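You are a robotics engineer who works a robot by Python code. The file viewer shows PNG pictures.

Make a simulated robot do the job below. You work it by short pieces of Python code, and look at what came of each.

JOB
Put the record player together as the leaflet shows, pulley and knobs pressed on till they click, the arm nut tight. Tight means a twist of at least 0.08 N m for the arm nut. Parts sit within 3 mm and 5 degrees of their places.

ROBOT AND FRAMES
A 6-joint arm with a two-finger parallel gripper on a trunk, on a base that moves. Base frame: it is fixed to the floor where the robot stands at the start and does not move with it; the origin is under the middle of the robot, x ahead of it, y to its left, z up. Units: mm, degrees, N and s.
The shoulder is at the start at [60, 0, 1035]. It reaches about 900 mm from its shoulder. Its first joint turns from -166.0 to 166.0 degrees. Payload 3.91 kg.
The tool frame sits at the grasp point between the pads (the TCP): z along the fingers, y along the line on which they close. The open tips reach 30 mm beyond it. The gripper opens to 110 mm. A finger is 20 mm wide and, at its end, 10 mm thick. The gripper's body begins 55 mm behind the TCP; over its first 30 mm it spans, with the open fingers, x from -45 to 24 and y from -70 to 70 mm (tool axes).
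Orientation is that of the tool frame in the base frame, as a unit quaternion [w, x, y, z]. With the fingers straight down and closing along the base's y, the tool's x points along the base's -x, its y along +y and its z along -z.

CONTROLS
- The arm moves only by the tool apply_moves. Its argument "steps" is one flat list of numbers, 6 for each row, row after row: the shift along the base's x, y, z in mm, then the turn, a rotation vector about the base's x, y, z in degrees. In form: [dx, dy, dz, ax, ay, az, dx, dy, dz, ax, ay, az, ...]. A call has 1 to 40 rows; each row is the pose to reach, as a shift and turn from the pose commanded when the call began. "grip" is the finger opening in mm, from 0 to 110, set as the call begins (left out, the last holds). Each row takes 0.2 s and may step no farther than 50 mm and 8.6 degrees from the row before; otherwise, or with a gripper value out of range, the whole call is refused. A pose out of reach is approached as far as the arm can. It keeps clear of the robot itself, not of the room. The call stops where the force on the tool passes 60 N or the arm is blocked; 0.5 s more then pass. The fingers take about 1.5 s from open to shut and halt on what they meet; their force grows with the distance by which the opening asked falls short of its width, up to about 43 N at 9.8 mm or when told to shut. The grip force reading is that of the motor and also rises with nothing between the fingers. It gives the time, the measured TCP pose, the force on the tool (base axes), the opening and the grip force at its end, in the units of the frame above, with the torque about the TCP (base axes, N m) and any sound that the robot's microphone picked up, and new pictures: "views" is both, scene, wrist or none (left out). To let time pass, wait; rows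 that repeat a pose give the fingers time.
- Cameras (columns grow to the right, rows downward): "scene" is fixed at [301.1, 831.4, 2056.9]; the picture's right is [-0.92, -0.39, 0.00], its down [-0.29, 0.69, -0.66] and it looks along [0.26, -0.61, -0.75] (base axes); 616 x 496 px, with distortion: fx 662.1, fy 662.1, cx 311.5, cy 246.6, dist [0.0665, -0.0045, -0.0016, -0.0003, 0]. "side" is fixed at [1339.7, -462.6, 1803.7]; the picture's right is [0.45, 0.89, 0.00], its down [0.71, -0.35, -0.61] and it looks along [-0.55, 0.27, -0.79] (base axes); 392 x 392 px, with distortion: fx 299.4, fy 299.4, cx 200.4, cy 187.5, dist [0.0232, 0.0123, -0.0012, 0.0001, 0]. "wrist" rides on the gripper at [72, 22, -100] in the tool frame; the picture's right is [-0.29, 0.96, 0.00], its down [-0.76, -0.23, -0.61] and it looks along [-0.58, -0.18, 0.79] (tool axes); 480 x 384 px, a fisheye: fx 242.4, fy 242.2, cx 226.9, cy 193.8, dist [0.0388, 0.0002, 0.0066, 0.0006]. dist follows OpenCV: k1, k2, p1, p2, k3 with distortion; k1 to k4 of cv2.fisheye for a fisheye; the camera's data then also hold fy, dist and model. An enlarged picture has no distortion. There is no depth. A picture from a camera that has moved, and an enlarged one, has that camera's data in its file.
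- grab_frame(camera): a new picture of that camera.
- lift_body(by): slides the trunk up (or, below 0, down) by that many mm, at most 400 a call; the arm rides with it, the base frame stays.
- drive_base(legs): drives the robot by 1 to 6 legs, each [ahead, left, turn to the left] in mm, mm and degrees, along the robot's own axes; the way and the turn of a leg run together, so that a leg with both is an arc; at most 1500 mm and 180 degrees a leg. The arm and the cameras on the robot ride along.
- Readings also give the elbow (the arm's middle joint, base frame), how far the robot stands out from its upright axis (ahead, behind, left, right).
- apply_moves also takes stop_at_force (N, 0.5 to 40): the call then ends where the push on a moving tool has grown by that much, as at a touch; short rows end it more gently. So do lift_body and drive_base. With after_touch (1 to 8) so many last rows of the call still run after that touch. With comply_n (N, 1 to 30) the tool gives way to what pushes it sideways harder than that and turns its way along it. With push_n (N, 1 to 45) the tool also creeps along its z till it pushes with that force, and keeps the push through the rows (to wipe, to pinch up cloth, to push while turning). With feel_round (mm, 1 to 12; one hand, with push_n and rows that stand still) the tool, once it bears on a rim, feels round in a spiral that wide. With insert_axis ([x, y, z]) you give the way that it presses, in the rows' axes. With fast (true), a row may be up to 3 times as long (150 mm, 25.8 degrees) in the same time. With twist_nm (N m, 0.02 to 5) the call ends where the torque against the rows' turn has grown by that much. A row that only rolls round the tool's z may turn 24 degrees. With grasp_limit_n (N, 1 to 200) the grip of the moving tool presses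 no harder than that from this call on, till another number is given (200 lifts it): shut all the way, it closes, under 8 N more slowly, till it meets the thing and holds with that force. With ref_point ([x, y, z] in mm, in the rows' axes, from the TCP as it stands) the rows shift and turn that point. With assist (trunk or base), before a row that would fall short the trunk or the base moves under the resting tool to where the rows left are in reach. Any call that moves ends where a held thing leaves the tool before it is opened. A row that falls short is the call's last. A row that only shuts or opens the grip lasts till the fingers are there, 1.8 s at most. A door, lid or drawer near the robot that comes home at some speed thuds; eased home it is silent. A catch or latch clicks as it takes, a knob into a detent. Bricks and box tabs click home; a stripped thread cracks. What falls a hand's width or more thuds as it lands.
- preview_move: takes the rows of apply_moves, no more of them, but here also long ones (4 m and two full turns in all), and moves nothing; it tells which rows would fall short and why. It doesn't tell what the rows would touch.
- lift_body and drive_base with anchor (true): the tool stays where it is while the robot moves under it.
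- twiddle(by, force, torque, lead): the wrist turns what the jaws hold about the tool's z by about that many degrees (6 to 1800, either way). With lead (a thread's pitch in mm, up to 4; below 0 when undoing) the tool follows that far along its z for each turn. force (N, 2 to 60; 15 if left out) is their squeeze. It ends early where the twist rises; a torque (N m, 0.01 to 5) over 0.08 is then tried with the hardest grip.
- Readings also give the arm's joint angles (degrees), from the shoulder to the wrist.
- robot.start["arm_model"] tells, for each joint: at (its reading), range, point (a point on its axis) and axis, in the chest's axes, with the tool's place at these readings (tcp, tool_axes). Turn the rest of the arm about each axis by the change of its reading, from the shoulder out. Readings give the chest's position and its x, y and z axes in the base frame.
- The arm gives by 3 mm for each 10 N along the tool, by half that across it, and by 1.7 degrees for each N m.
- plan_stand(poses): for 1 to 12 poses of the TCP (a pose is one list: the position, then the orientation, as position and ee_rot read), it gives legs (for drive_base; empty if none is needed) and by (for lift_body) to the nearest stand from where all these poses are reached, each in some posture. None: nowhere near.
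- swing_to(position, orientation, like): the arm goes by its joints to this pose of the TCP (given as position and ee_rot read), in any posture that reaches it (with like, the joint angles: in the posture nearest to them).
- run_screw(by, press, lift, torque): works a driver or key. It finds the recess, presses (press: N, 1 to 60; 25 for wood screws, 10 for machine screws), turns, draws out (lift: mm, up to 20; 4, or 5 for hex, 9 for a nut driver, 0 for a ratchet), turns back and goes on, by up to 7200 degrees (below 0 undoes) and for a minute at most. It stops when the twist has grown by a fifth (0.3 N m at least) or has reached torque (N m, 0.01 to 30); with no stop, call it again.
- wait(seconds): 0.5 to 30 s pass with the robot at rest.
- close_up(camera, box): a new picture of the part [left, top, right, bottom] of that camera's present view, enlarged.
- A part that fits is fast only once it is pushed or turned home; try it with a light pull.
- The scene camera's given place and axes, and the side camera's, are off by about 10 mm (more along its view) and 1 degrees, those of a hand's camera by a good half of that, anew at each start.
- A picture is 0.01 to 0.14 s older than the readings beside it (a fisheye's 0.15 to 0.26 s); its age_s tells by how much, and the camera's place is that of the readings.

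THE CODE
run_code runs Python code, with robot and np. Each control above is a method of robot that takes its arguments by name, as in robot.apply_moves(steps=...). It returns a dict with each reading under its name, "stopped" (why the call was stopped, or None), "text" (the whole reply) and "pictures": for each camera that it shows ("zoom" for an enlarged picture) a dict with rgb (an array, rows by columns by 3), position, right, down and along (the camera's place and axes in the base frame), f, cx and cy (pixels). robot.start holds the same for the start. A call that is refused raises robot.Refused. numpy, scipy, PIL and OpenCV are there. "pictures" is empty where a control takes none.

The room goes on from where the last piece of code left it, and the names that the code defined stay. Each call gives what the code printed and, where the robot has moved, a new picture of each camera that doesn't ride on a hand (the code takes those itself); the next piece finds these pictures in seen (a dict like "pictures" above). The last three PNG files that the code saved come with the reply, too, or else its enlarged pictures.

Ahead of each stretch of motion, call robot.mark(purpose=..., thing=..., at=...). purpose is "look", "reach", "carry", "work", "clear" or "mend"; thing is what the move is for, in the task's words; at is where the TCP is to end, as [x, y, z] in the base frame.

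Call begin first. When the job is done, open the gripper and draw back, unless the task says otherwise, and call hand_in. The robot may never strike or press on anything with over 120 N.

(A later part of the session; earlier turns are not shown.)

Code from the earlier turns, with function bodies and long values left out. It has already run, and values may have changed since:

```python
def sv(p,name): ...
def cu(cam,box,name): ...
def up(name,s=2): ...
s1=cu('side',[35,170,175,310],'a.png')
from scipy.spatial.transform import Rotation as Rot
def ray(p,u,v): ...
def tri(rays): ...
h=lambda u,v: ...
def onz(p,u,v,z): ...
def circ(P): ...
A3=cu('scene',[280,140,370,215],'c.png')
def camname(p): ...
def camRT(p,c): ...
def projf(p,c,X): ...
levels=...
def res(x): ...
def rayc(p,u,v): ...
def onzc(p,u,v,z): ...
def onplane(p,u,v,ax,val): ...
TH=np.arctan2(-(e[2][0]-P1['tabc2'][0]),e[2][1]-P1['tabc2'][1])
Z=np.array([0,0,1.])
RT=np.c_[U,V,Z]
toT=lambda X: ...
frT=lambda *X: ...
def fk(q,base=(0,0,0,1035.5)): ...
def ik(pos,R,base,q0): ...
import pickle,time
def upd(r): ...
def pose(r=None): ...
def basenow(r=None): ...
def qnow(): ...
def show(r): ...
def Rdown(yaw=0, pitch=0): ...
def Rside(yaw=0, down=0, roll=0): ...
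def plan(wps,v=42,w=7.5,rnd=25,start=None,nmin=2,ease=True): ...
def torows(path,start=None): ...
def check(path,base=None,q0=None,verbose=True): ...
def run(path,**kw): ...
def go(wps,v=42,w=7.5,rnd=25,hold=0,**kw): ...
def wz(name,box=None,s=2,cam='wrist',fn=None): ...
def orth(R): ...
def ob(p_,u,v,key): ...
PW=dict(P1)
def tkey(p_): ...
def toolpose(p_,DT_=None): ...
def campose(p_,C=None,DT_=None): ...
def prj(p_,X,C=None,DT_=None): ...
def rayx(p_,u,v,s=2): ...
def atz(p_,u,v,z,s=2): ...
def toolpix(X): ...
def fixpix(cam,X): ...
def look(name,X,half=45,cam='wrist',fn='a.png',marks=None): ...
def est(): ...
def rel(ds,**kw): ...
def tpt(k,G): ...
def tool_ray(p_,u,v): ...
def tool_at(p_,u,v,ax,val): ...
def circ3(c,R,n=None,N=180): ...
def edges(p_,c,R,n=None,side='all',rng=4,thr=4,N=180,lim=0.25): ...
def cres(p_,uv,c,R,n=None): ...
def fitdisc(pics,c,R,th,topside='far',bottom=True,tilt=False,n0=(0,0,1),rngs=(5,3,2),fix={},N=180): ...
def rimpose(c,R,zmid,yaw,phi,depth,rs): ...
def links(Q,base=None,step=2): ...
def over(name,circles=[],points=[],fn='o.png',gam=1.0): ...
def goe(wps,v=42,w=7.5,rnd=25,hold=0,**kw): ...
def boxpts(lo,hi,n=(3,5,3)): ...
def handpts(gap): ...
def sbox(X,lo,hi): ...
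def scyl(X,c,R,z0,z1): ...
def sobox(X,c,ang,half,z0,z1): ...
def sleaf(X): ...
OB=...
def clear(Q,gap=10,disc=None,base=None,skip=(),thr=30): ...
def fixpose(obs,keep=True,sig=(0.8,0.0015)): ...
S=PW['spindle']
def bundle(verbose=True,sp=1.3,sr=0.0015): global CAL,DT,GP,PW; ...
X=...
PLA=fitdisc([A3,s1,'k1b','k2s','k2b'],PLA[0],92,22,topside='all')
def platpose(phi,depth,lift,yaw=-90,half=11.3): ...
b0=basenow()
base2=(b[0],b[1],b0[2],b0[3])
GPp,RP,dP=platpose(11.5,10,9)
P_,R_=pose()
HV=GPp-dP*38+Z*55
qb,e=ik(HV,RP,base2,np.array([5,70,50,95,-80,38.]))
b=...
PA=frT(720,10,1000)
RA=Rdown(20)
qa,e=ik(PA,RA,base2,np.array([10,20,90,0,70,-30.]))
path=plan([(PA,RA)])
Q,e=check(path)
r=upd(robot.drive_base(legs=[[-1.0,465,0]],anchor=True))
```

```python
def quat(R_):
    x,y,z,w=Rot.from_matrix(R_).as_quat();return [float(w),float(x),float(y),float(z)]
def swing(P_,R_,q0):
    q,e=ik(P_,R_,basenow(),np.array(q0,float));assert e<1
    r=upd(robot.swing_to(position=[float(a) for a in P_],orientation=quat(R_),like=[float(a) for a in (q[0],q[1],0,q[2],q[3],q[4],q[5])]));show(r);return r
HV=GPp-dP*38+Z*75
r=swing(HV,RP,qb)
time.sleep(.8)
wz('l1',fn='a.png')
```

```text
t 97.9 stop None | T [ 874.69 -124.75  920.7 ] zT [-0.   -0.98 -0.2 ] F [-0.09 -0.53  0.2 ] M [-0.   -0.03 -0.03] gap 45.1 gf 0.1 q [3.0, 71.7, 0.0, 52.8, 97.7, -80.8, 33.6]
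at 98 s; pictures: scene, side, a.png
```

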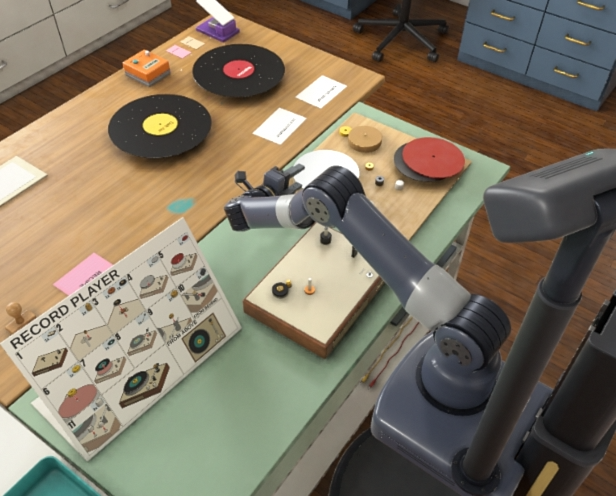

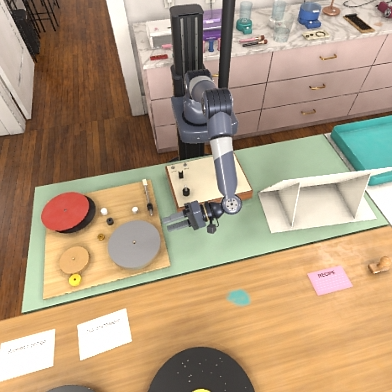

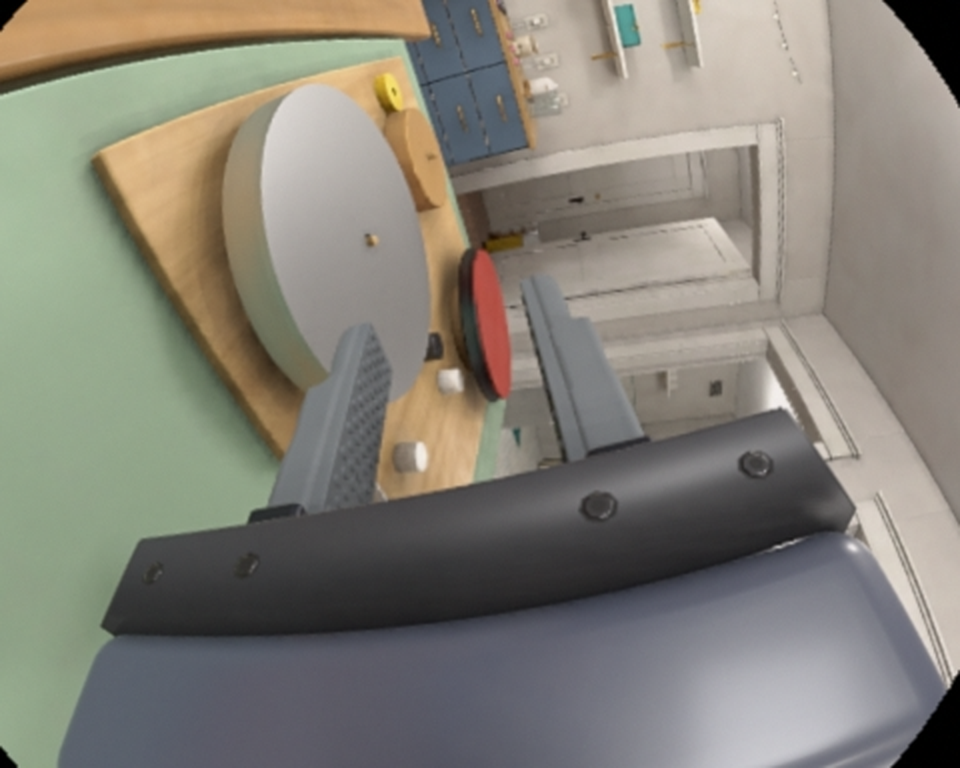

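```python
CMD=[HV.copy(),RP.copy()]
def goc(wps,v=42,w=7.5,rnd=25,hold=0,**kw):
    s_=(CMD[0].copy(),CMD[1].copy());path=plan(wps,v,w,rnd,start=s_);path+=[path[-1]]*hold
    Q,e=check(path,verbose=False);assert e<3,('ik',e)
    r=upd(robot.apply_moves(steps=torows(path,s_),**kw));show(r)
    if r['stopped']: CMD[0],CMD[1]=pose()
    else: CMD[0],CMD[1]=path[-1]
    print('   cmd',toT(CMD[0]),'read-cmd',toT(pose()[0]-CMD[0]));return r
def stepc(ds,**kw):
    r=rel(ds,**kw)
    if r['stopped']: CMD[0],CMD[1]=pose()
    else:
        d_=list(ds[-1])+[0]*(6-len(ds[-1]));CMD[0]=CMD[0]+frT(d_[:3]);CMD[1]=Rot.from_rotvec(np.radians(frT(d_[3:]))).as_matrix()@CMD[1]
    print('   cmd',toT(CMD[0]),'read-cmd',toT(pose()[0]-CMD[0]));return r
PRE=GPp-RP[:,2]*16+Z*1.5
r=goc([(GPp-dP*30+Z*25,RP),(PRE,RP)],v=20,rnd=10)
time.sleep(.8)
look('l2',PLA[0]-dP*70-Z*11,85,fn='a.png',marks=['plapeg'])
look('l2t',PLA[0]-dP*130,36,cam='side',fn='b.png')
look('l2z',PLA[0]-dP*95-Z*22,40,fn='c.png')
```

```text
t 99.6 stop None | T [ 874.11 -150.67  850.3 ] zT [-0.   -0.98 -0.2 ] F [-0.74  0.56 -0.2 ] M [ 0.03 -0.   -0.01] gap 45.1 gf 0.1 q [5.2, 80.3, 0.0, 48.3, 95.6, -78.5, 37.6]
    ["joints allow a turn about the tool's z of: [130.0, -210.0]"]
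   cmd [ 874.22 -148.05  850.12] read-cmd [-0.11 -2.62  0.18]
  pred l2 plapeg [659. 317.]
at 100 s; pictures: scene, side, a.png, b.png, c.png
```

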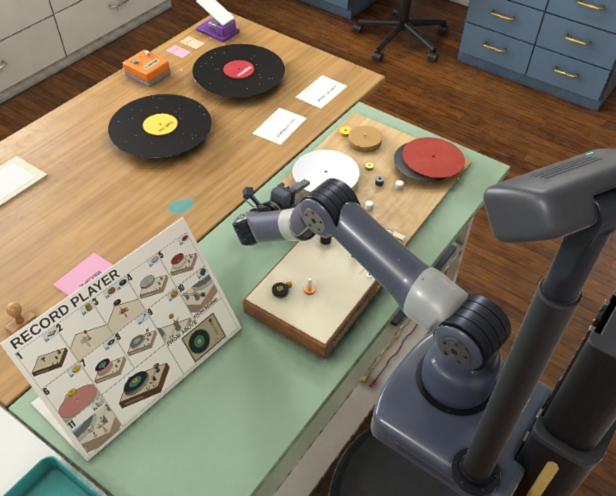

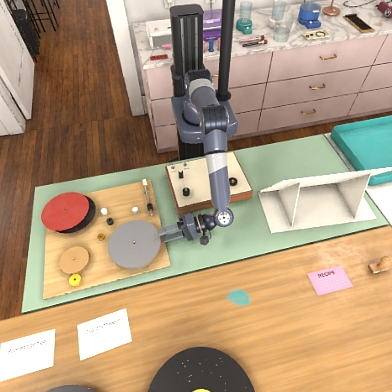

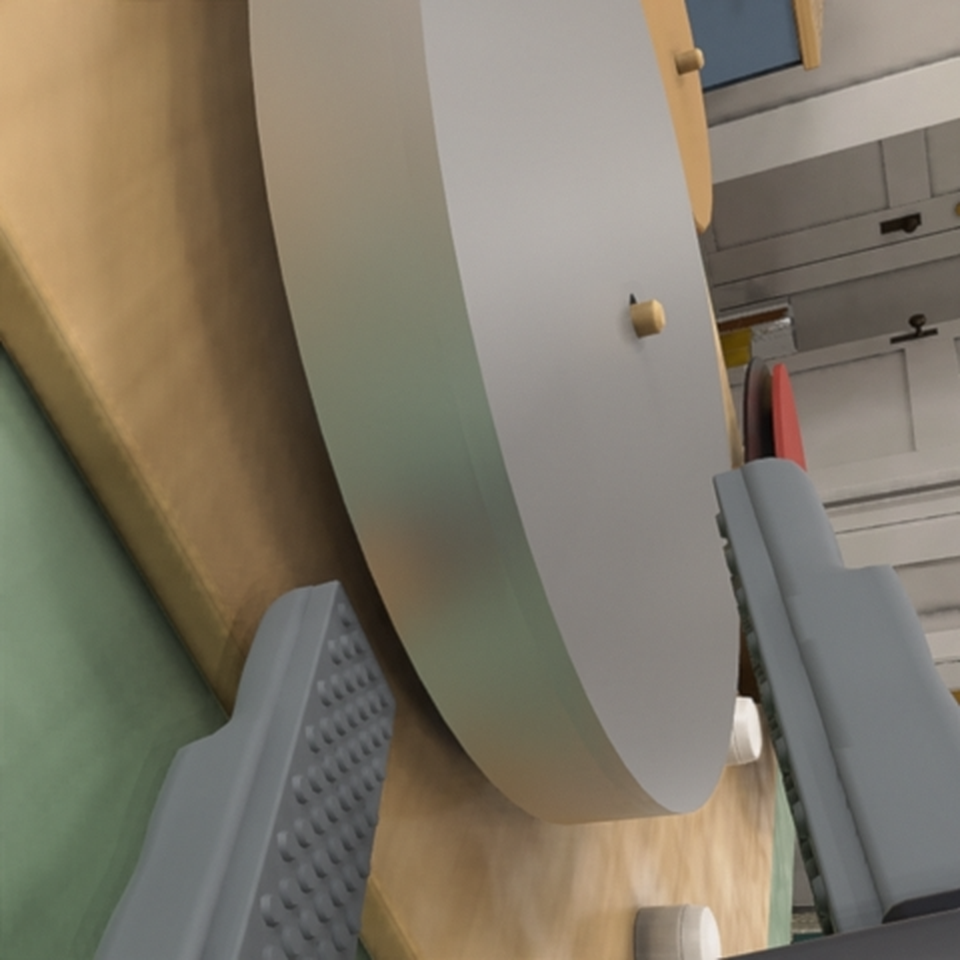

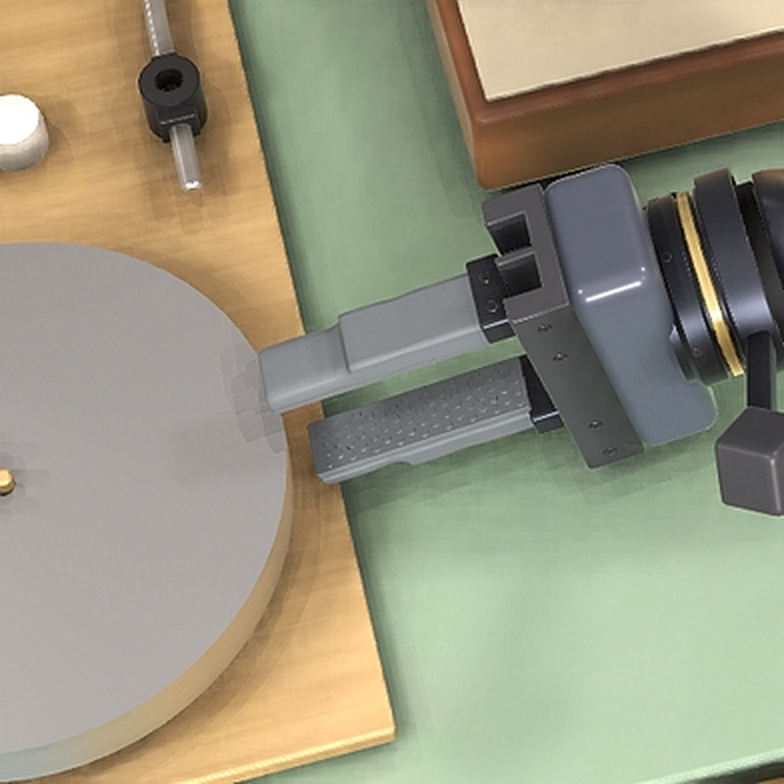

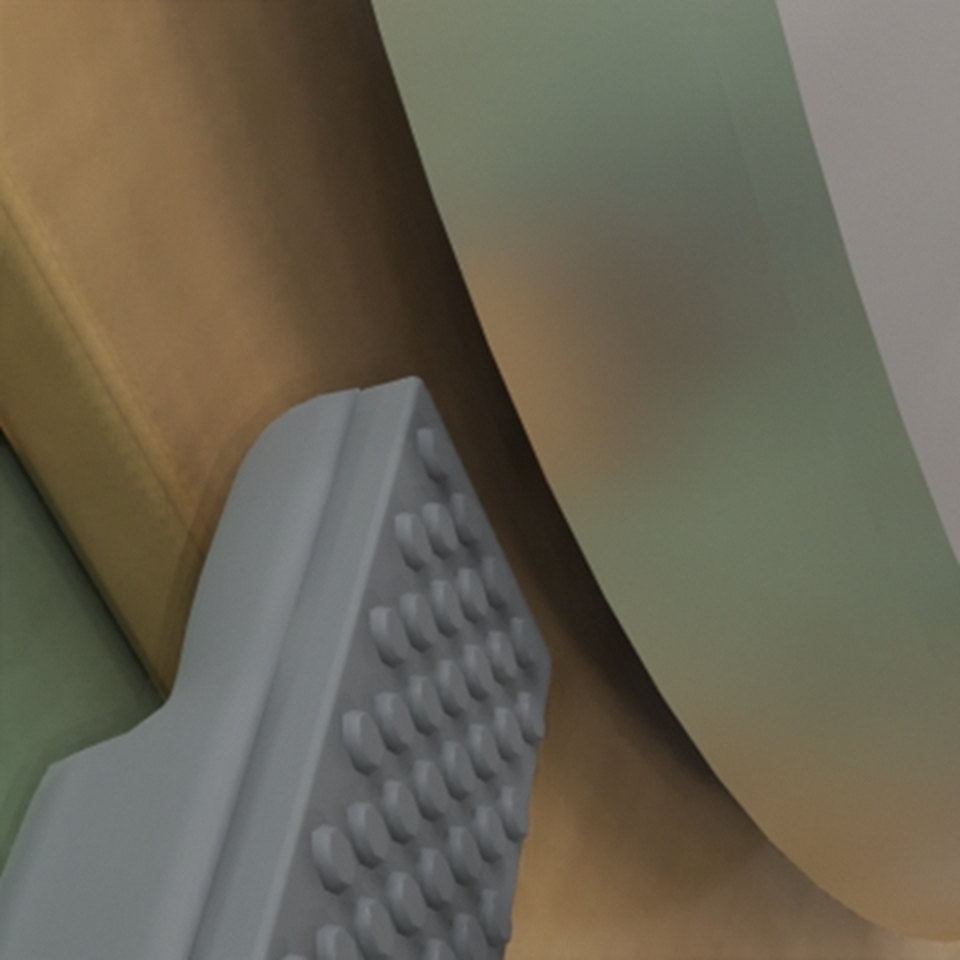

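```python
G=45.1
fixpose([('l2',660,317,'plapeg'),('l2',701,59,'matpeg'),('l2t',544,328,('so',1,1)),('l2t',560,357,('si',1,1)),('l2t',595,424,('si',1,-1)),('l2t',610,451,('so',1,-1)),('l2t',511,324,('rail',1,1)),('l2t',591,468,('rail',1,-1)),('l2t',322,478,('pad',1,-1,G))],sig=(1.5,.0015))
ob('l2z',417,376,('pad',1,-1,G));ob('l2z',551,661,('pad',-1,-1,G));ob('l2',713,477,('pad',1,1,G))
bundle()
PLA=fitdisc([A3,s1,'k2s','l2t'],PLA[0],92,22,topside='all')
PW_=fitdisc(['l2','l2z'],PLA[0],91.85,22,topside='all',fix={3:.01,4:.05},N=720)
P_,R_=est();print('est',toT(P_),RT.T@R_[:,2])
for c in (PLA[0],PW_[0]):
    C=c-Z*21.9-dP*91.85;print('rim lower edge',toT(C),'in tool',R_.T@(C-P_))
print('tip underside',toT(P_+R_@[0,-G/2-10,30]),'rail',toT(P_+R_@[0,-55,-55]),'board',PW['boardc1'][2],'table',PW['tabc1'][2])
```

```text
fix [0.25 2.54 0.43] [0.06 0.   0.15] res [-0.1 -0.3  0.   0.1  0.2  0.1  0.   0.2  0.4  0.3  0.   0.  -0.3 -0.7 -0.   0.1 -1.1 -1.3]
rms 0.66 {'scene': ([4.0, -4.1, 5.3], [-0.61, 0.8, 0.56]), 'side': ([-0.8, 1.1, -2.3], [-0.08, -0.02, 0.08]), 'wrist': ([0.8, -0.7, -2.2], [-0.48, 0.44, 0.01])} GP [ 23.34  45.86  25.12 -64.12  22.59  55.04 -55.37   9.61   0.87  29.44]
outliers [('side', ('pad', -1, -1, 45.9), [-1.5, 0.6]), ('side', ('pad', 1, -1, 45.1), [-1.1, -1.2])]
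DT [([0.1, -0.0, -0.6], [0.02, -0.02, 0.02]), ([-0.5, -0.7, -0.1], [-0.06, 0.08, -0.04]), ([-0.0, 0.2, -0.3], [0.0, 0.0, 0.01]), ([1.3, -1.6, 0.1], [-0.35, -0.12, 0.03]), ([0.9, -0.4, 0.3], [-0.0, -0.0, -0.0]), ([0.1, 0.5, 0.3], [0.06, -0.0, 0.02]), ([-0.1, 1.3, 0.5], [0.0, -0.0, 0.0]), ([-0.1, -1.1, -0.1], [-0.06, -0.0, -0.02]), ([0.4, 0.2, 0.1], [-0.03, 0.18, -0.02]), ([0.2, 2.0, 0.6], [0.04, -0.01, 0.08])]
disc c [ 874.06 -272.79  843.74] R 91.80 th 21.98 n [0.0, 0.0, 1.0] npts [180, 180, 80, 83, 72, 60, 1, 40] med 0.11
disc c [ 873.59 -274.04  843.59] R 91.85 th 22.16 n [-0.0, -0.0, 1.0] npts [428, 42, 164, 102] med 0.04
est [ 874.32 -148.72  850.91] [ 0.   -0.98 -0.2 ]
rim lower edge [ 874.06 -180.94  821.84] in tool [ -0.3  -22.03  37.39]
rim lower edge [ 873.59 -182.19  821.69] in tool [ -0.76 -21.92  38.65]
tip underside [ 874.37 -171.59  813.01] rail [874.37 -83.82 808.04] board 807.5913890050317 table 800.1361219064773
at 100 s; pictures: none, as the robot has not moved
```

```python
r=stepc([(0,-.5,-1.0),(0,-2,-2.2),(0,-4.5,-2.9),(0,-7.5,-3.5),(0,-10.5,-4.1),(0,-13.5,-4.7),(0,-15.5,-5.1),(0,-16.5,-5.25)],grip=42,stop_at_force=3)
time.sleep(.8)
look('l3',PLA[0]-dP*70-Z*11,85,fn='a.png',marks=['plapeg','matpeg'])
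look('l3t',PLA[0]-dP*130,36,cam='side',fn='b.png')
P_,R_=est()
PW_=fitdisc(['l3'],PLA[0],91.85,22,topside='all',fix={3:.01,4:.05},N=720,rngs=(8,4,2))
C=PW_[0]-Z*21.9-dP*91.85;print('rim lower edge',toT(C),'in tool',R_.T@(C-P_))
```

```text
t 101.8 stop stopped in row 8: the force on the tool changed by as much as was asked; the commanded pose now lies on the row's line, as far along as the tool got | T [ 874.02 -162.88  846.1 ] zT [-0.   -0.98 -0.2 ] F [ 0.23 -0.56  0.3 ] M [-0.01 -0.04  0.03] gap 42.5 gf 0.1 q [6.6, 81.2, 0.0, 47.2, 94.8, -77.4, 37.3]
    ["joints allow a turn about the tool's z of: [130.0, -210.0]", "stopped in row 8: the force on the tool changed by as much as was asked; the commanded pose now lies on the row's line, as far along as the tool got"]
   cmd [ 874.02 -162.88  846.1 ] read-cmd [0. 0. 0.]
  pred l3 plapeg [666. 293.]
  pred l3 matpeg [701.  13.]
disc c [ 873.55 -271.99  843.86] R 91.85 th 22.07 n [-0.0, 0.0, 1.0] npts [394, 149] med 0.03
rim lower edge [ 873.55 -180.14  821.96] in tool [ -0.47 -20.21  21.73]
at 102 s; pictures: scene, side, a.png, b.png
```

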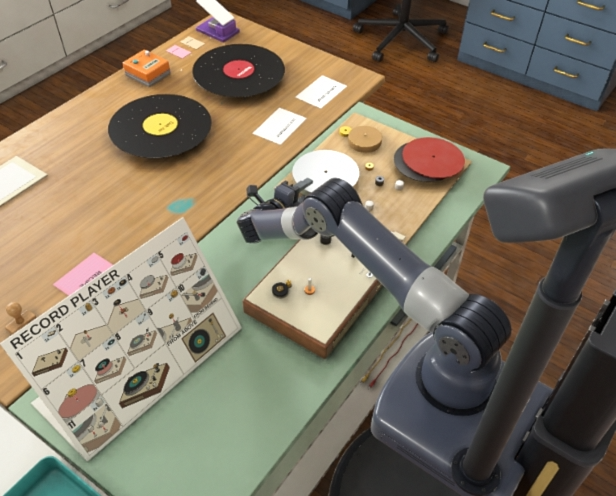

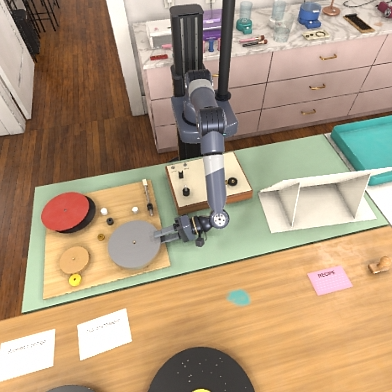

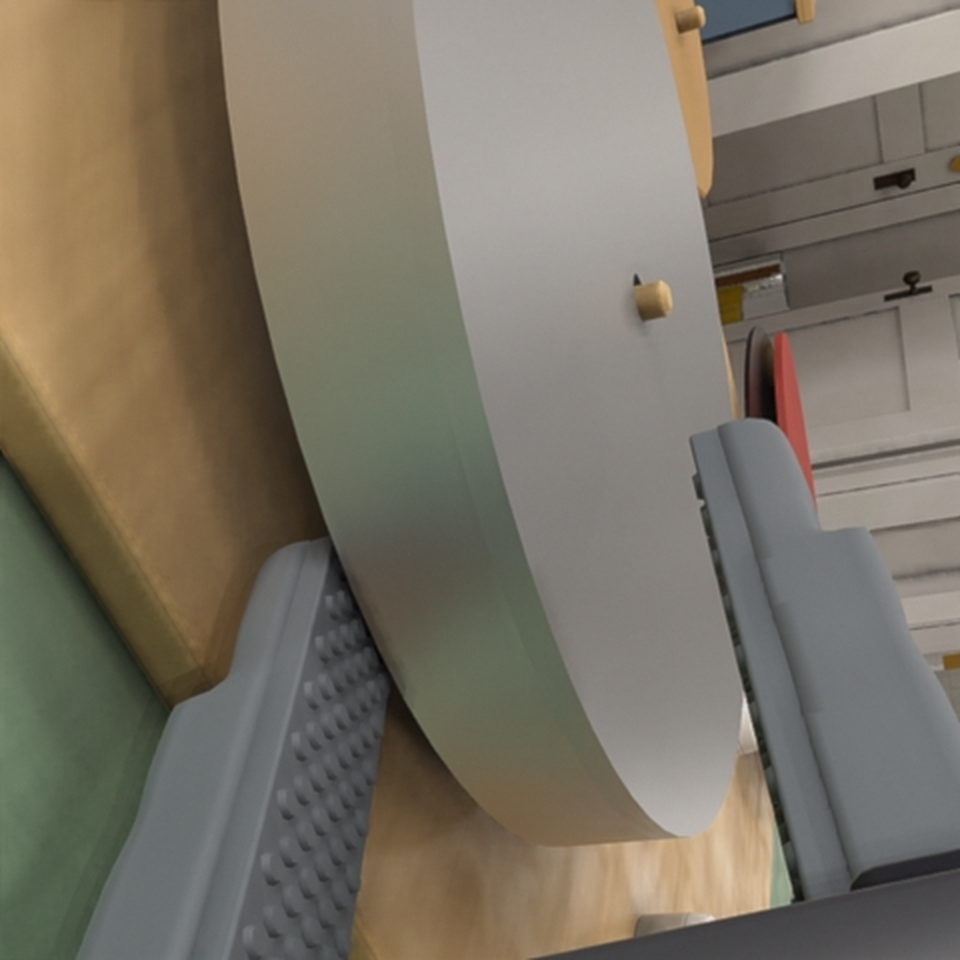

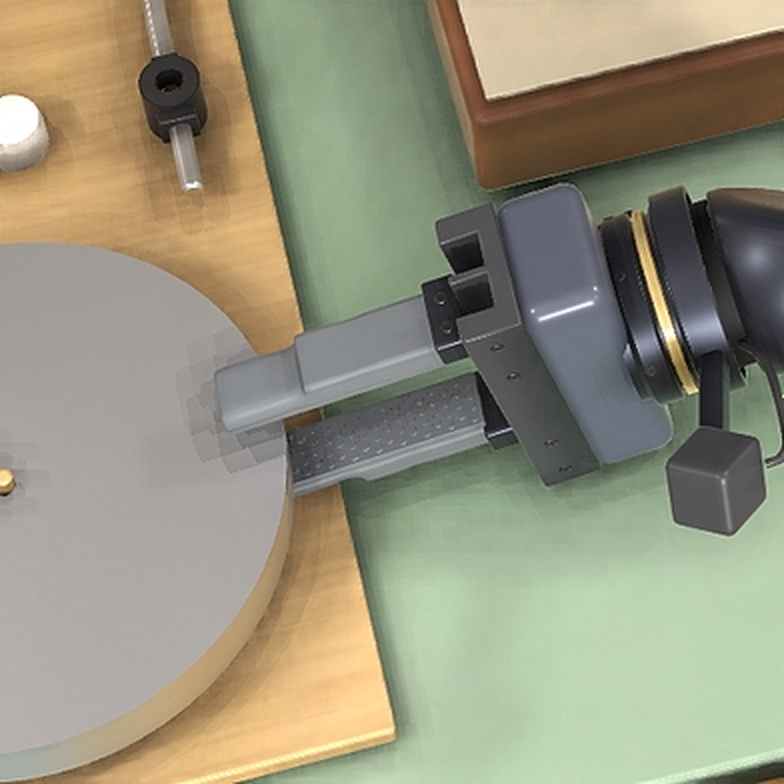

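```python
r=stepc([(0,0,0)],grip=0,grasp_limit_n=12)
time.sleep(.8)
look('l4',PLA[0]-dP*60-Z*5,100,fn='a.png',marks=['plapeg','matpeg'])
look('l4t',PLA[0]-dP*25,40,cam='side',fn='b.png')
P_,R_=est()
n0=Z+dP*np.tan(np.radians(4.5))
L4=fitdisc(['l4','l4t'],PLA[0]+Z*1.5+dP*1,91.85,22,topside='all',tilt=True,n0=n0,fix={3:.01,4:.05},N=360,rngs=(14,8,4,2))
print('in tool',R_.T@(L4[0]-P_),R_.T@L4[3])
over('l4',[(L4[0],L4[1],L4[3]),(L4[0]-L4[3]*22,L4[1],L4[3])],fn='a.png')
```

```text
t 103.6 stop None | T [ 873.81 -162.41  846.1 ] zT [-0.   -0.98 -0.2 ] F [0.43 1.32 0.3 ] M [-0.04 -0.03 -0.01] gap 23.6 gf 7.4 q [6.6, 81.2, 0.0, 47.3, 94.8, -77.5, 37.0]
    ['mean force: [-0.05, 0.22, -0.19]', "joints allow a turn about the tool's z of: [130.0, -210.0]"]
   cmd [ 874.02 -162.88  846.1 ] read-cmd [-0.2   0.47  0.  ]
  pred l4 plapeg [574. 387.]
  pred l4 matpeg [602. 163.]
disc c [ 873.6  -273.19  844.78] R 91.82 th 22.20 n [0.0, -0.082, 0.997] npts [174, 347, 86, 127] med 0.07
in tool [ -0.28  20.74 108.83] [-0.01  0.99 -0.12]
at 104 s; pictures: scene, side, b.png, a.png
```

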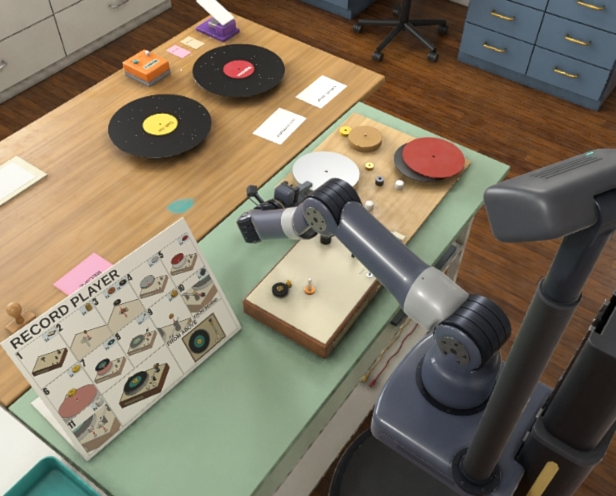

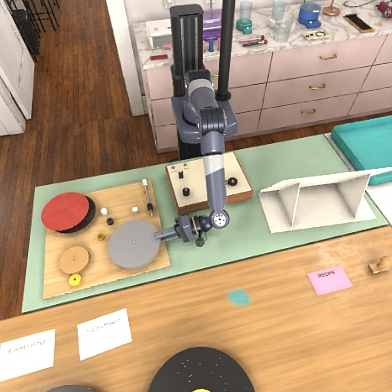

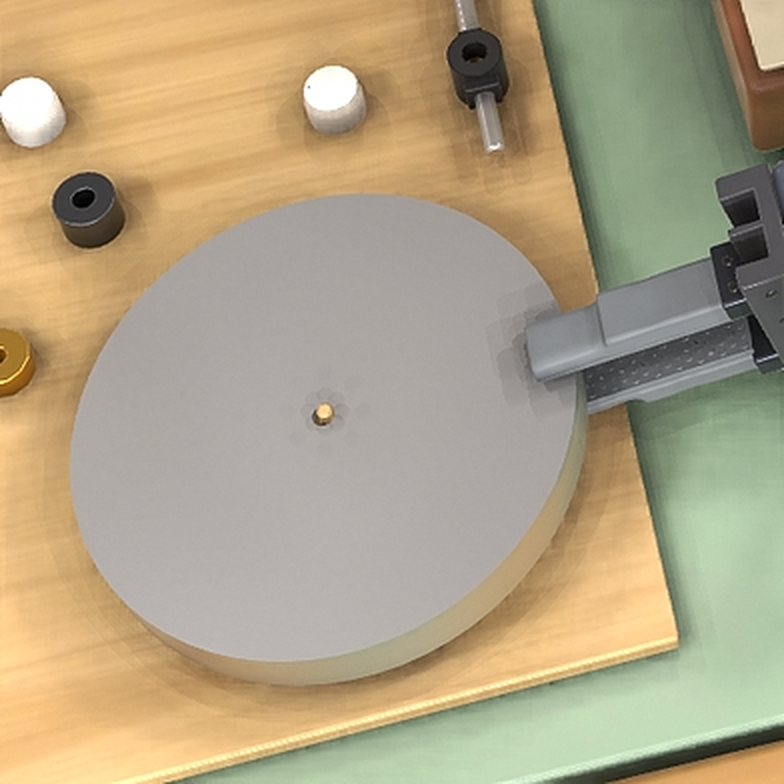

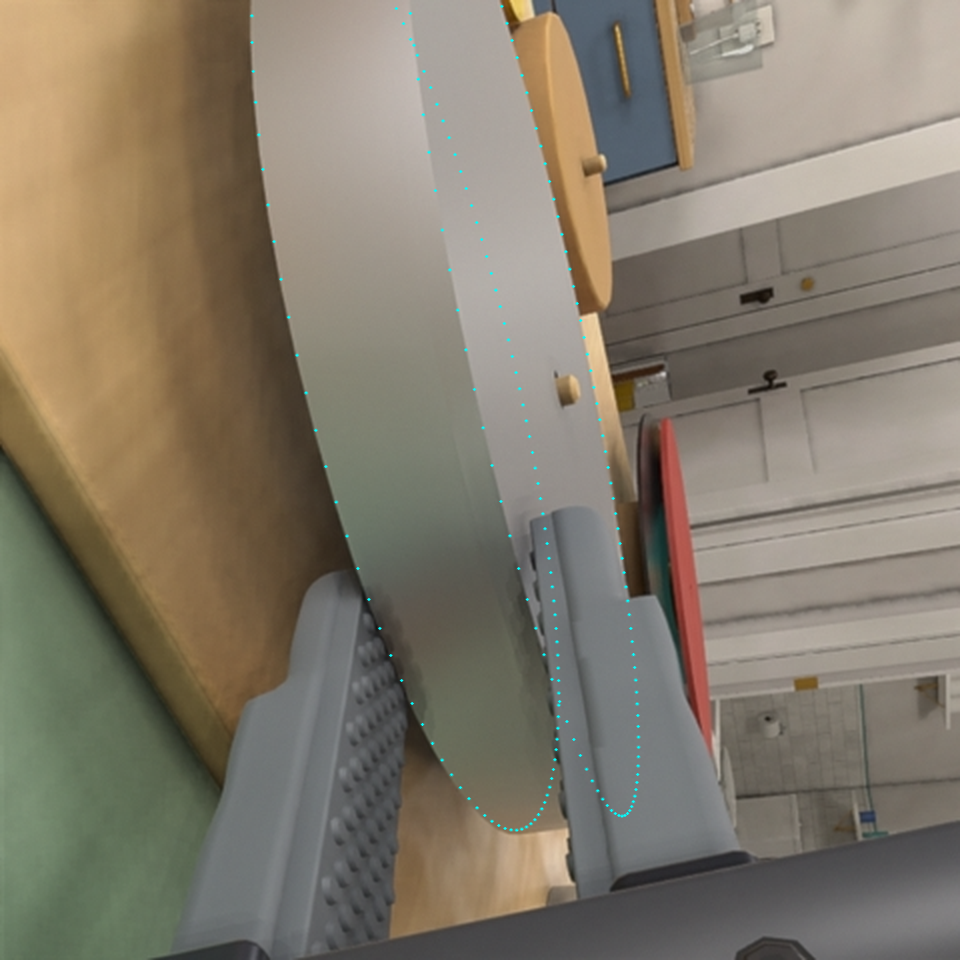

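```python
gp=CMD[0]+CMD[1]@[0,0,20]
def aboutg(gp,R_,ref=(0,0,20)): return (gp-R_@np.array(ref,float),R_)
path=[aboutg(gp+Z*z-dP*b_,Rside(-90,ph)) for z,ph,b_ in ((0.7,11.1,0),(2.2,10.1,.1),(4.5,8.6,.2),(7,7,.3),(10,5.2,.4),(13,3.4,.5),(15,2.5,.5))]
print([toT(p_+R_@[0,-55,-55])[2].round(1) for p_,R_ in path])
def runc(path,**kw):
    r=upd(robot.apply_moves(steps=torows(path,tuple(CMD)),**kw));show(r)
    if r['stopped']: CMD[0],CMD[1]=pose()
    else: CMD[0],CMD[1]=path[-1]
    print('   cmd',toT(CMD[0]),'read-cmd',toT(pose()[0]-CMD[0]));return r
robot.mark(purpose='carry',thing='platter',at=list(S*[1,1,0]+Z*879-dP*112))
r=runc(path,grip=0,grasp_limit_n=200,stop_at_force=12)
time.sleep(.8)
look('l5',PLA[0]-dP*60+Z*8,100,fn='a.png')
look('l5t',PLA[0]-dP*25,40,cam='side',fn='b.png')
```

```text
[np.float64(803.3), np.float64(803.3), np.float64(803.4), np.float64(803.7), np.float64(804.1), np.float64(804.7), np.float64(805.4)]
t 105.6 stop None | T [ 872.89 -163.33  856.9 ] zT [-0.   -1.   -0.06] F [-0.42 -0.91 -8.6 ] M [ 0.42 -0.   -0.06] gap 22.0 gf 37.2 q [6.2, 83.2, 0.0, 46.3, 88.3, -82.9, 39.3]
    ["joints allow a turn about the tool's z of: [130.0, -210.0]"]
   cmd [ 873.99 -161.99  857.98] read-cmd [-1.11 -1.34 -1.08]
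at 106 s; pictures: scene, side, a.png, b.png
```

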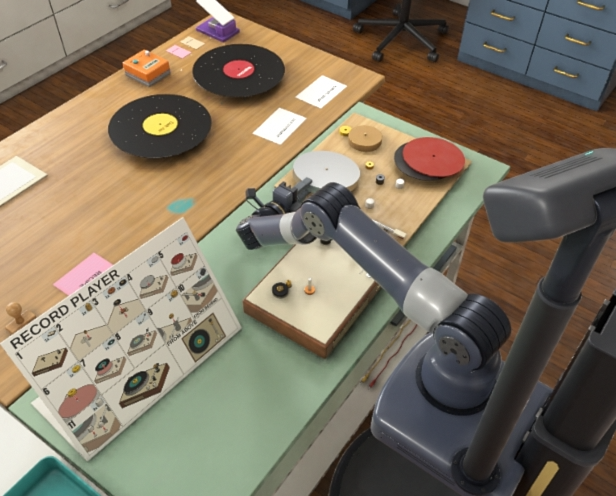

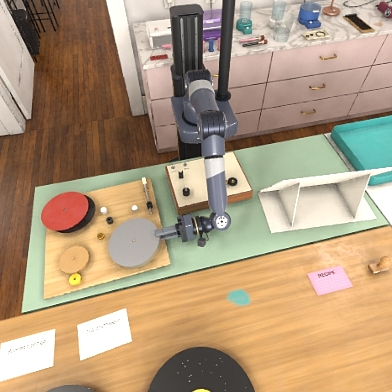

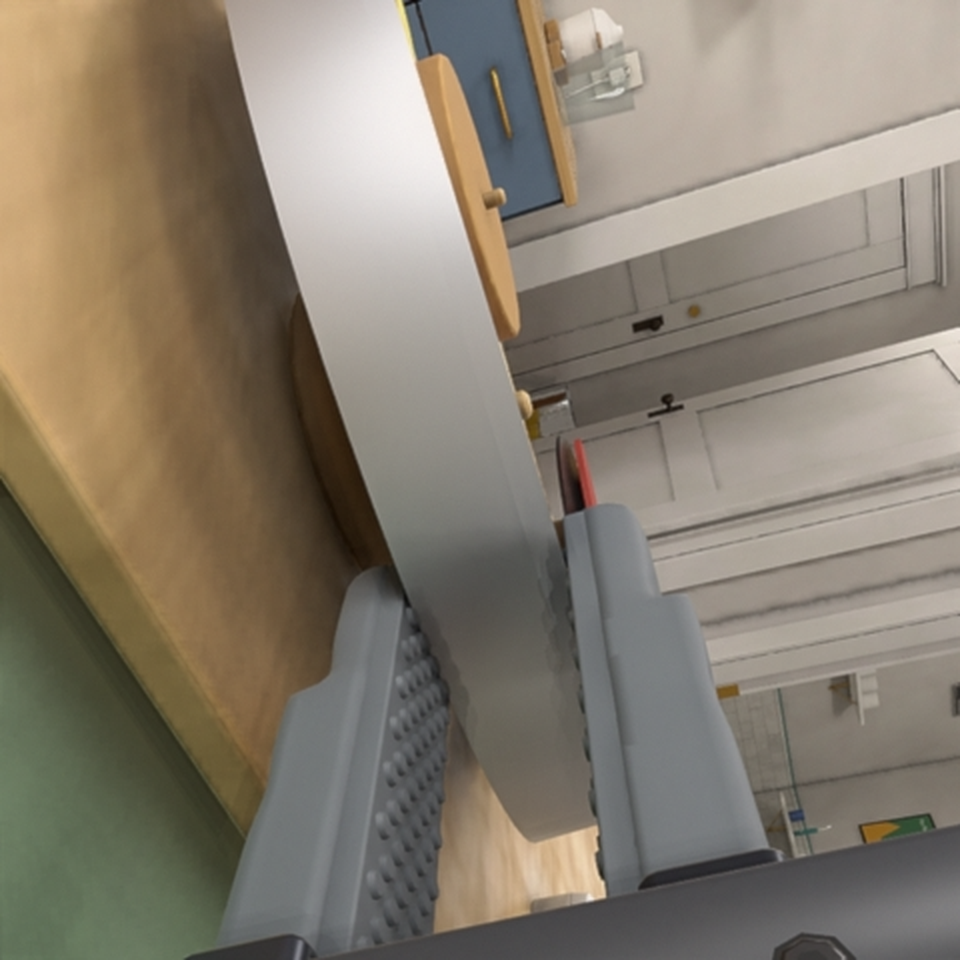

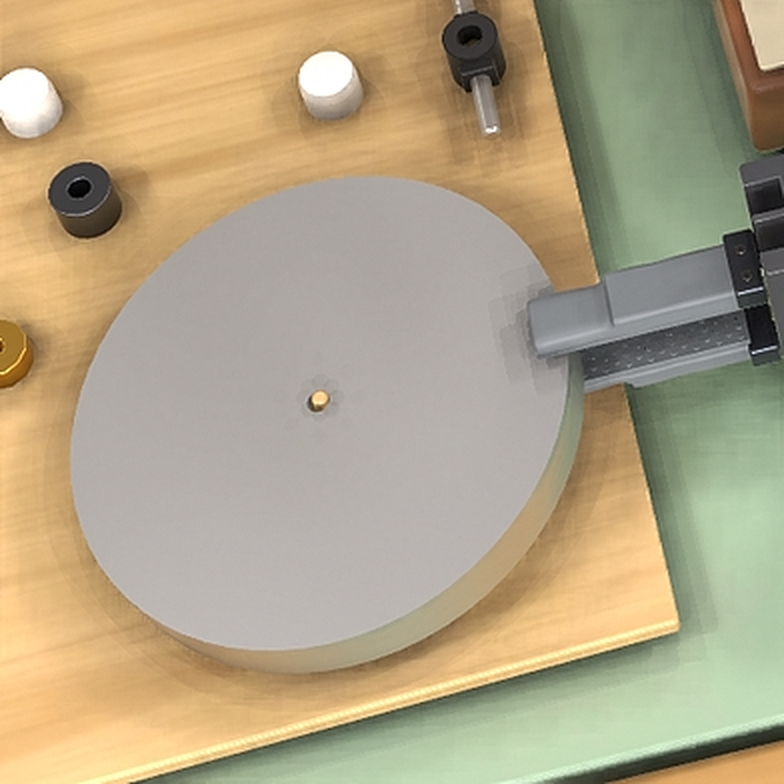

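```python
r=upd(robot.wait(seconds=0.6));show(r)
look('l6',PLA[0]-dP*60+Z*8,100,fn='a.png')
look('l6t',PLA[0]-dP*25,40,cam='side',fn='b.png')
look('l6s',frT(850,-330,820),75,cam='scene',fn='c.png')
P_,R_=est()
n0=Z+dP*np.tan(np.radians(7))
L6=fitdisc(['l6','l6t','l6s'],PLA[0]+Z*7+dP*1,91.85,22,topside='all',tilt=True,n0=n0,fix={3:.01,4:.05},N=360,rngs=(14,8,4,2))
print('in tool',R_.T@(L6[0]-P_),R_.T@L6[3],'tilt',np.degrees(np.arccos(L6[3][2])))
over('l6',[(L6[0],L6[1],L6[3]),(L6[0]-L6[3]*22,L6[1],L6[3])],fn='a.png')
over('l6s',points=[PW['boardc1'],PW['plapeg'],PW['nut'],PW['cw'],PW['matpeg'],PW['adapter']],fn='c.png')
o,d=rayx('l6t',679,630);b1=PW['boardc1'];t_=((b1-o)[:2]@d[:2])/(d[:2]@d[:2]);print('corner',toT(o+d*t_),toT(b1))
```

```text
t 106.3 stop None | T [ 872.89 -163.33  857.1 ] zT [-0.   -1.   -0.06] F [-0.54 -1.76 -9.7 ] M [ 0.4   0.01 -0.13] gap 21.9 gf 36.7 q [6.2, 83.2, 0.0, 46.4, 88.3, -82.9, 39.3]
    ['mean force: [-1.63, -1.62, -9.32]']
disc c [ 872.26 -273.35  853.25] R 91.74 th 22.07 n [0.003, -0.152, 0.988] npts [113, 348, 324, 89, 126, 79] med 0.11
in tool [ -0.6    2.33 110.07] [-0.   1.   0.1] tilt 8.753344688652383
corner [ 971.06 -163.96  812.61] [ 971.06 -165.97  807.59]
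at 106 s; pictures: scene, side, b.png, a.png, c.png
```

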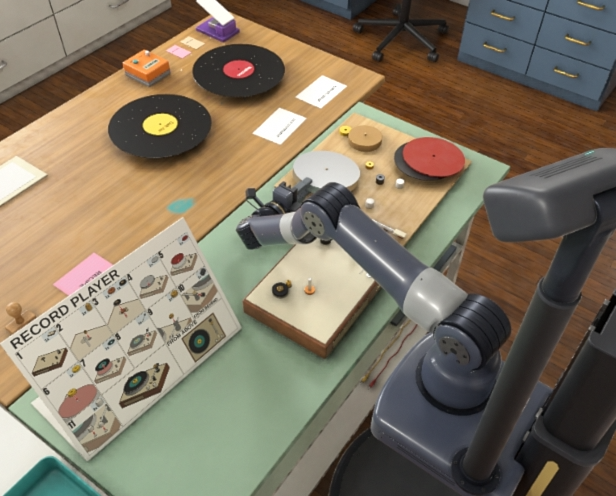

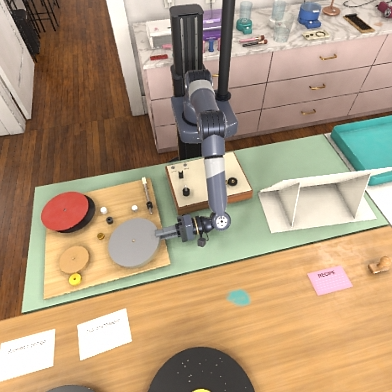

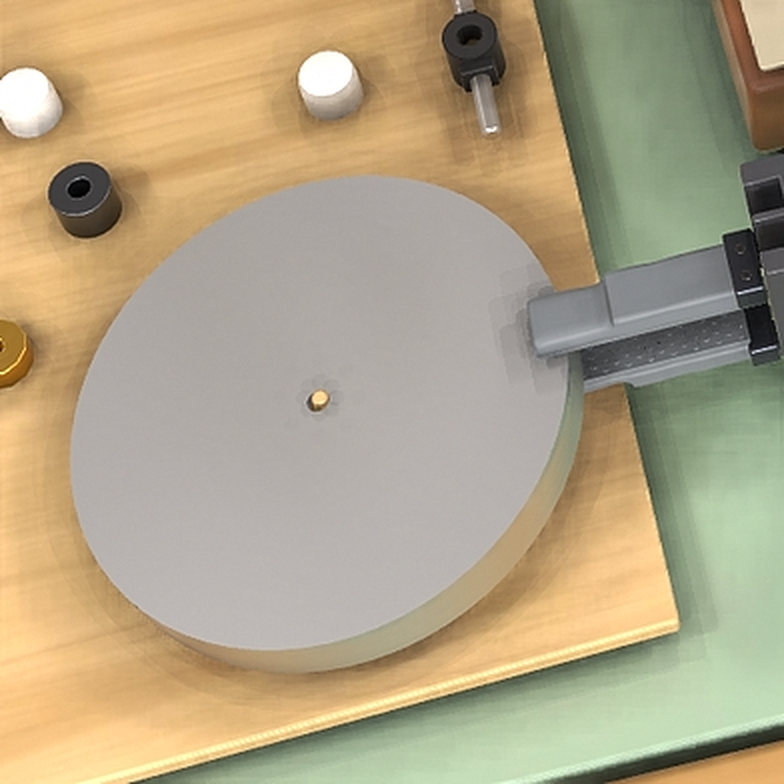

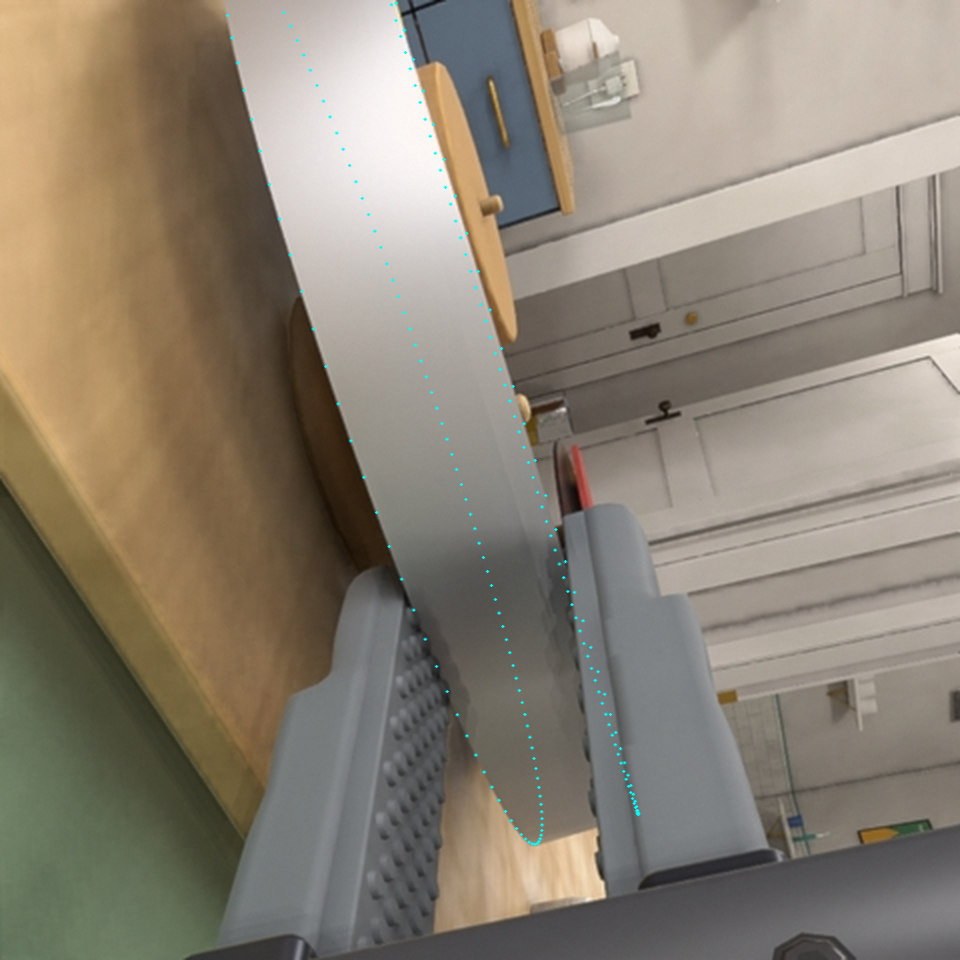

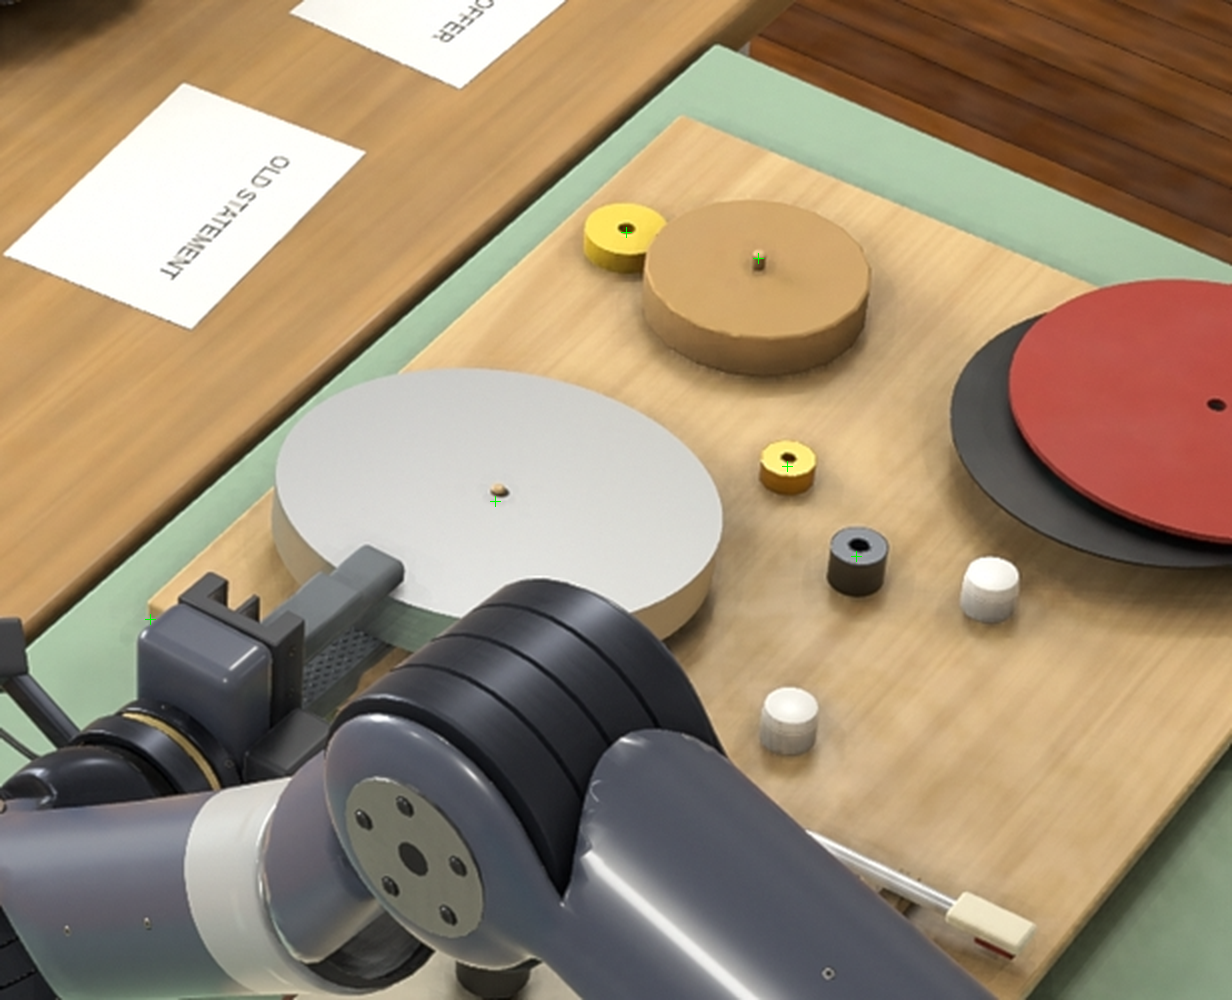

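```python
robot.mark(purpose='mend',thing='platter, bound on its peg',at=list(aboutg(gp+Z*4,Rside(-90,8.5))[0]))
def gm(r):
    F=toT(r['contact_force']);M=toT(r['moment']);return round(M[0]+F[2]*0.02,2)
r=runc([aboutg(gp+Z*z-dP*b_,Rside(-90,ph)) for z,ph,b_ in ((14,3.2,.3),(12.5,4.2,0),(12.5,4.2,0))]);print(gm(r))
r=runc([aboutg(gp+Z*z-dP*b_,Rside(-90,ph)) for z,ph,b_ in ((11,5,0),(9,6,0),(9,6,0))]);print(gm(r))
r=runc([aboutg(gp+Z*z-dP*b_,Rside(-90,ph)) for z,ph,b_ in ((7,7,0),(5,8,0),(4.5,8.3,0),(4.5,8.3,0))]);print(gm(r))
time.sleep(.8)
def platfit(tag,c0,tilt0,cams=('wrist','side','scene'),ref=None):
    P_,R_=est();L=[];d_=R_[:,2]*[1,1,0];d_/=np.linalg.norm(d_)
    if 'wrist' in cams: look(tag,c0-d_*60-Z*5,100,fn='a.png');L.append(tag)
    if 'side' in cams: look(tag+'t',c0-d_*15,40,cam='side',fn='b.png');L.append(tag+'t')
    if 'scene' in cams: look(tag+'s',c0-d_*15,55,cam='scene',fn='c.png');L.append(tag+'s')
    o=fitdisc(L,c0,91.85,22,topside='all',tilt=True,n0=Z+d_*np.tan(np.radians(tilt0)),fix={3:.01,4:.05},N=360,rngs=(14,8,4,2))
    print('in tool',R_.T@(o[0]-P_),'droop',np.degrees(np.arcsin((R_.T@o[3])[[0,2]])),'tilt',np.degrees(np.arccos(o[3][2])))
    for n,fn in zip(L,('a.png','b.png','c.png')): over(n,[(o[0],o[1],o[3]),(o[0]-o[3]*22,o[1],o[3])],fn=fn)
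    return o
L7=platfit('l7',PLA[0]+Z*2.5+dP*1,7)
```

```text
t 107.1 stop None | T [ 875.09 -162.64  855.8 ] zT [-0.   -1.   -0.07] F [-0.64  0.58 -8.4 ] M [ 0.   -0.01  0.  ] gap 21.9 gf 36.8 q [6.2, 83.4, 0.0, 45.8, 89.1, -82.5, 39.0]
    ["joints allow a turn about the tool's z of: [130.0, -210.0]"]
   cmd [ 873.99 -162.53  856.07] read-cmd [ 1.1  -0.11 -0.27]
-0.17
t 107.7 stop None | T [ 875.44 -163.28  854.  ] zT [-0.   -0.99 -0.1 ] F [-0.68  0.77 -7.2 ] M [-0.06 -0.02  0.02] gap 21.9 gf 36.6 q [6.2, 82.8, 0.0, 46.3, 90.4, -81.2, 38.6]
    ["joints allow a turn about the tool's z of: [130.0, -210.0]"]
   cmd [ 873.99 -162.58  853.2 ] read-cmd [ 1.44 -0.7   0.8 ]
-0.2
t 108.7 stop None | T [ 874.81 -163.21  849.8 ] zT [-0.   -0.99 -0.13] F [ 0.66  1.68 -6.6 ] M [-0.3  -0.04  0.01] gap 21.9 gf 36.3 q [6.3, 82.4, 0.0, 46.7, 91.8, -79.9, 38.4]
    ["joints allow a turn about the tool's z of: [130.0, -210.0]"]
   cmd [ 873.99 -162.68  849.49] read-cmd [ 0.81 -0.53  0.31]
-0.43
disc c [ 872.95 -272.67  845.27] R 91.85 th 21.44 n [0.004, -0.135, 0.991] npts [101, 347, 304, 91, 127, 55] med 0.10
in tool [ -1.79  10.22 109.07] droop [0.05 0.05] tilt 7.78315284235377
at 109 s; pictures: scene, side, a.png, b.png, c.png
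```

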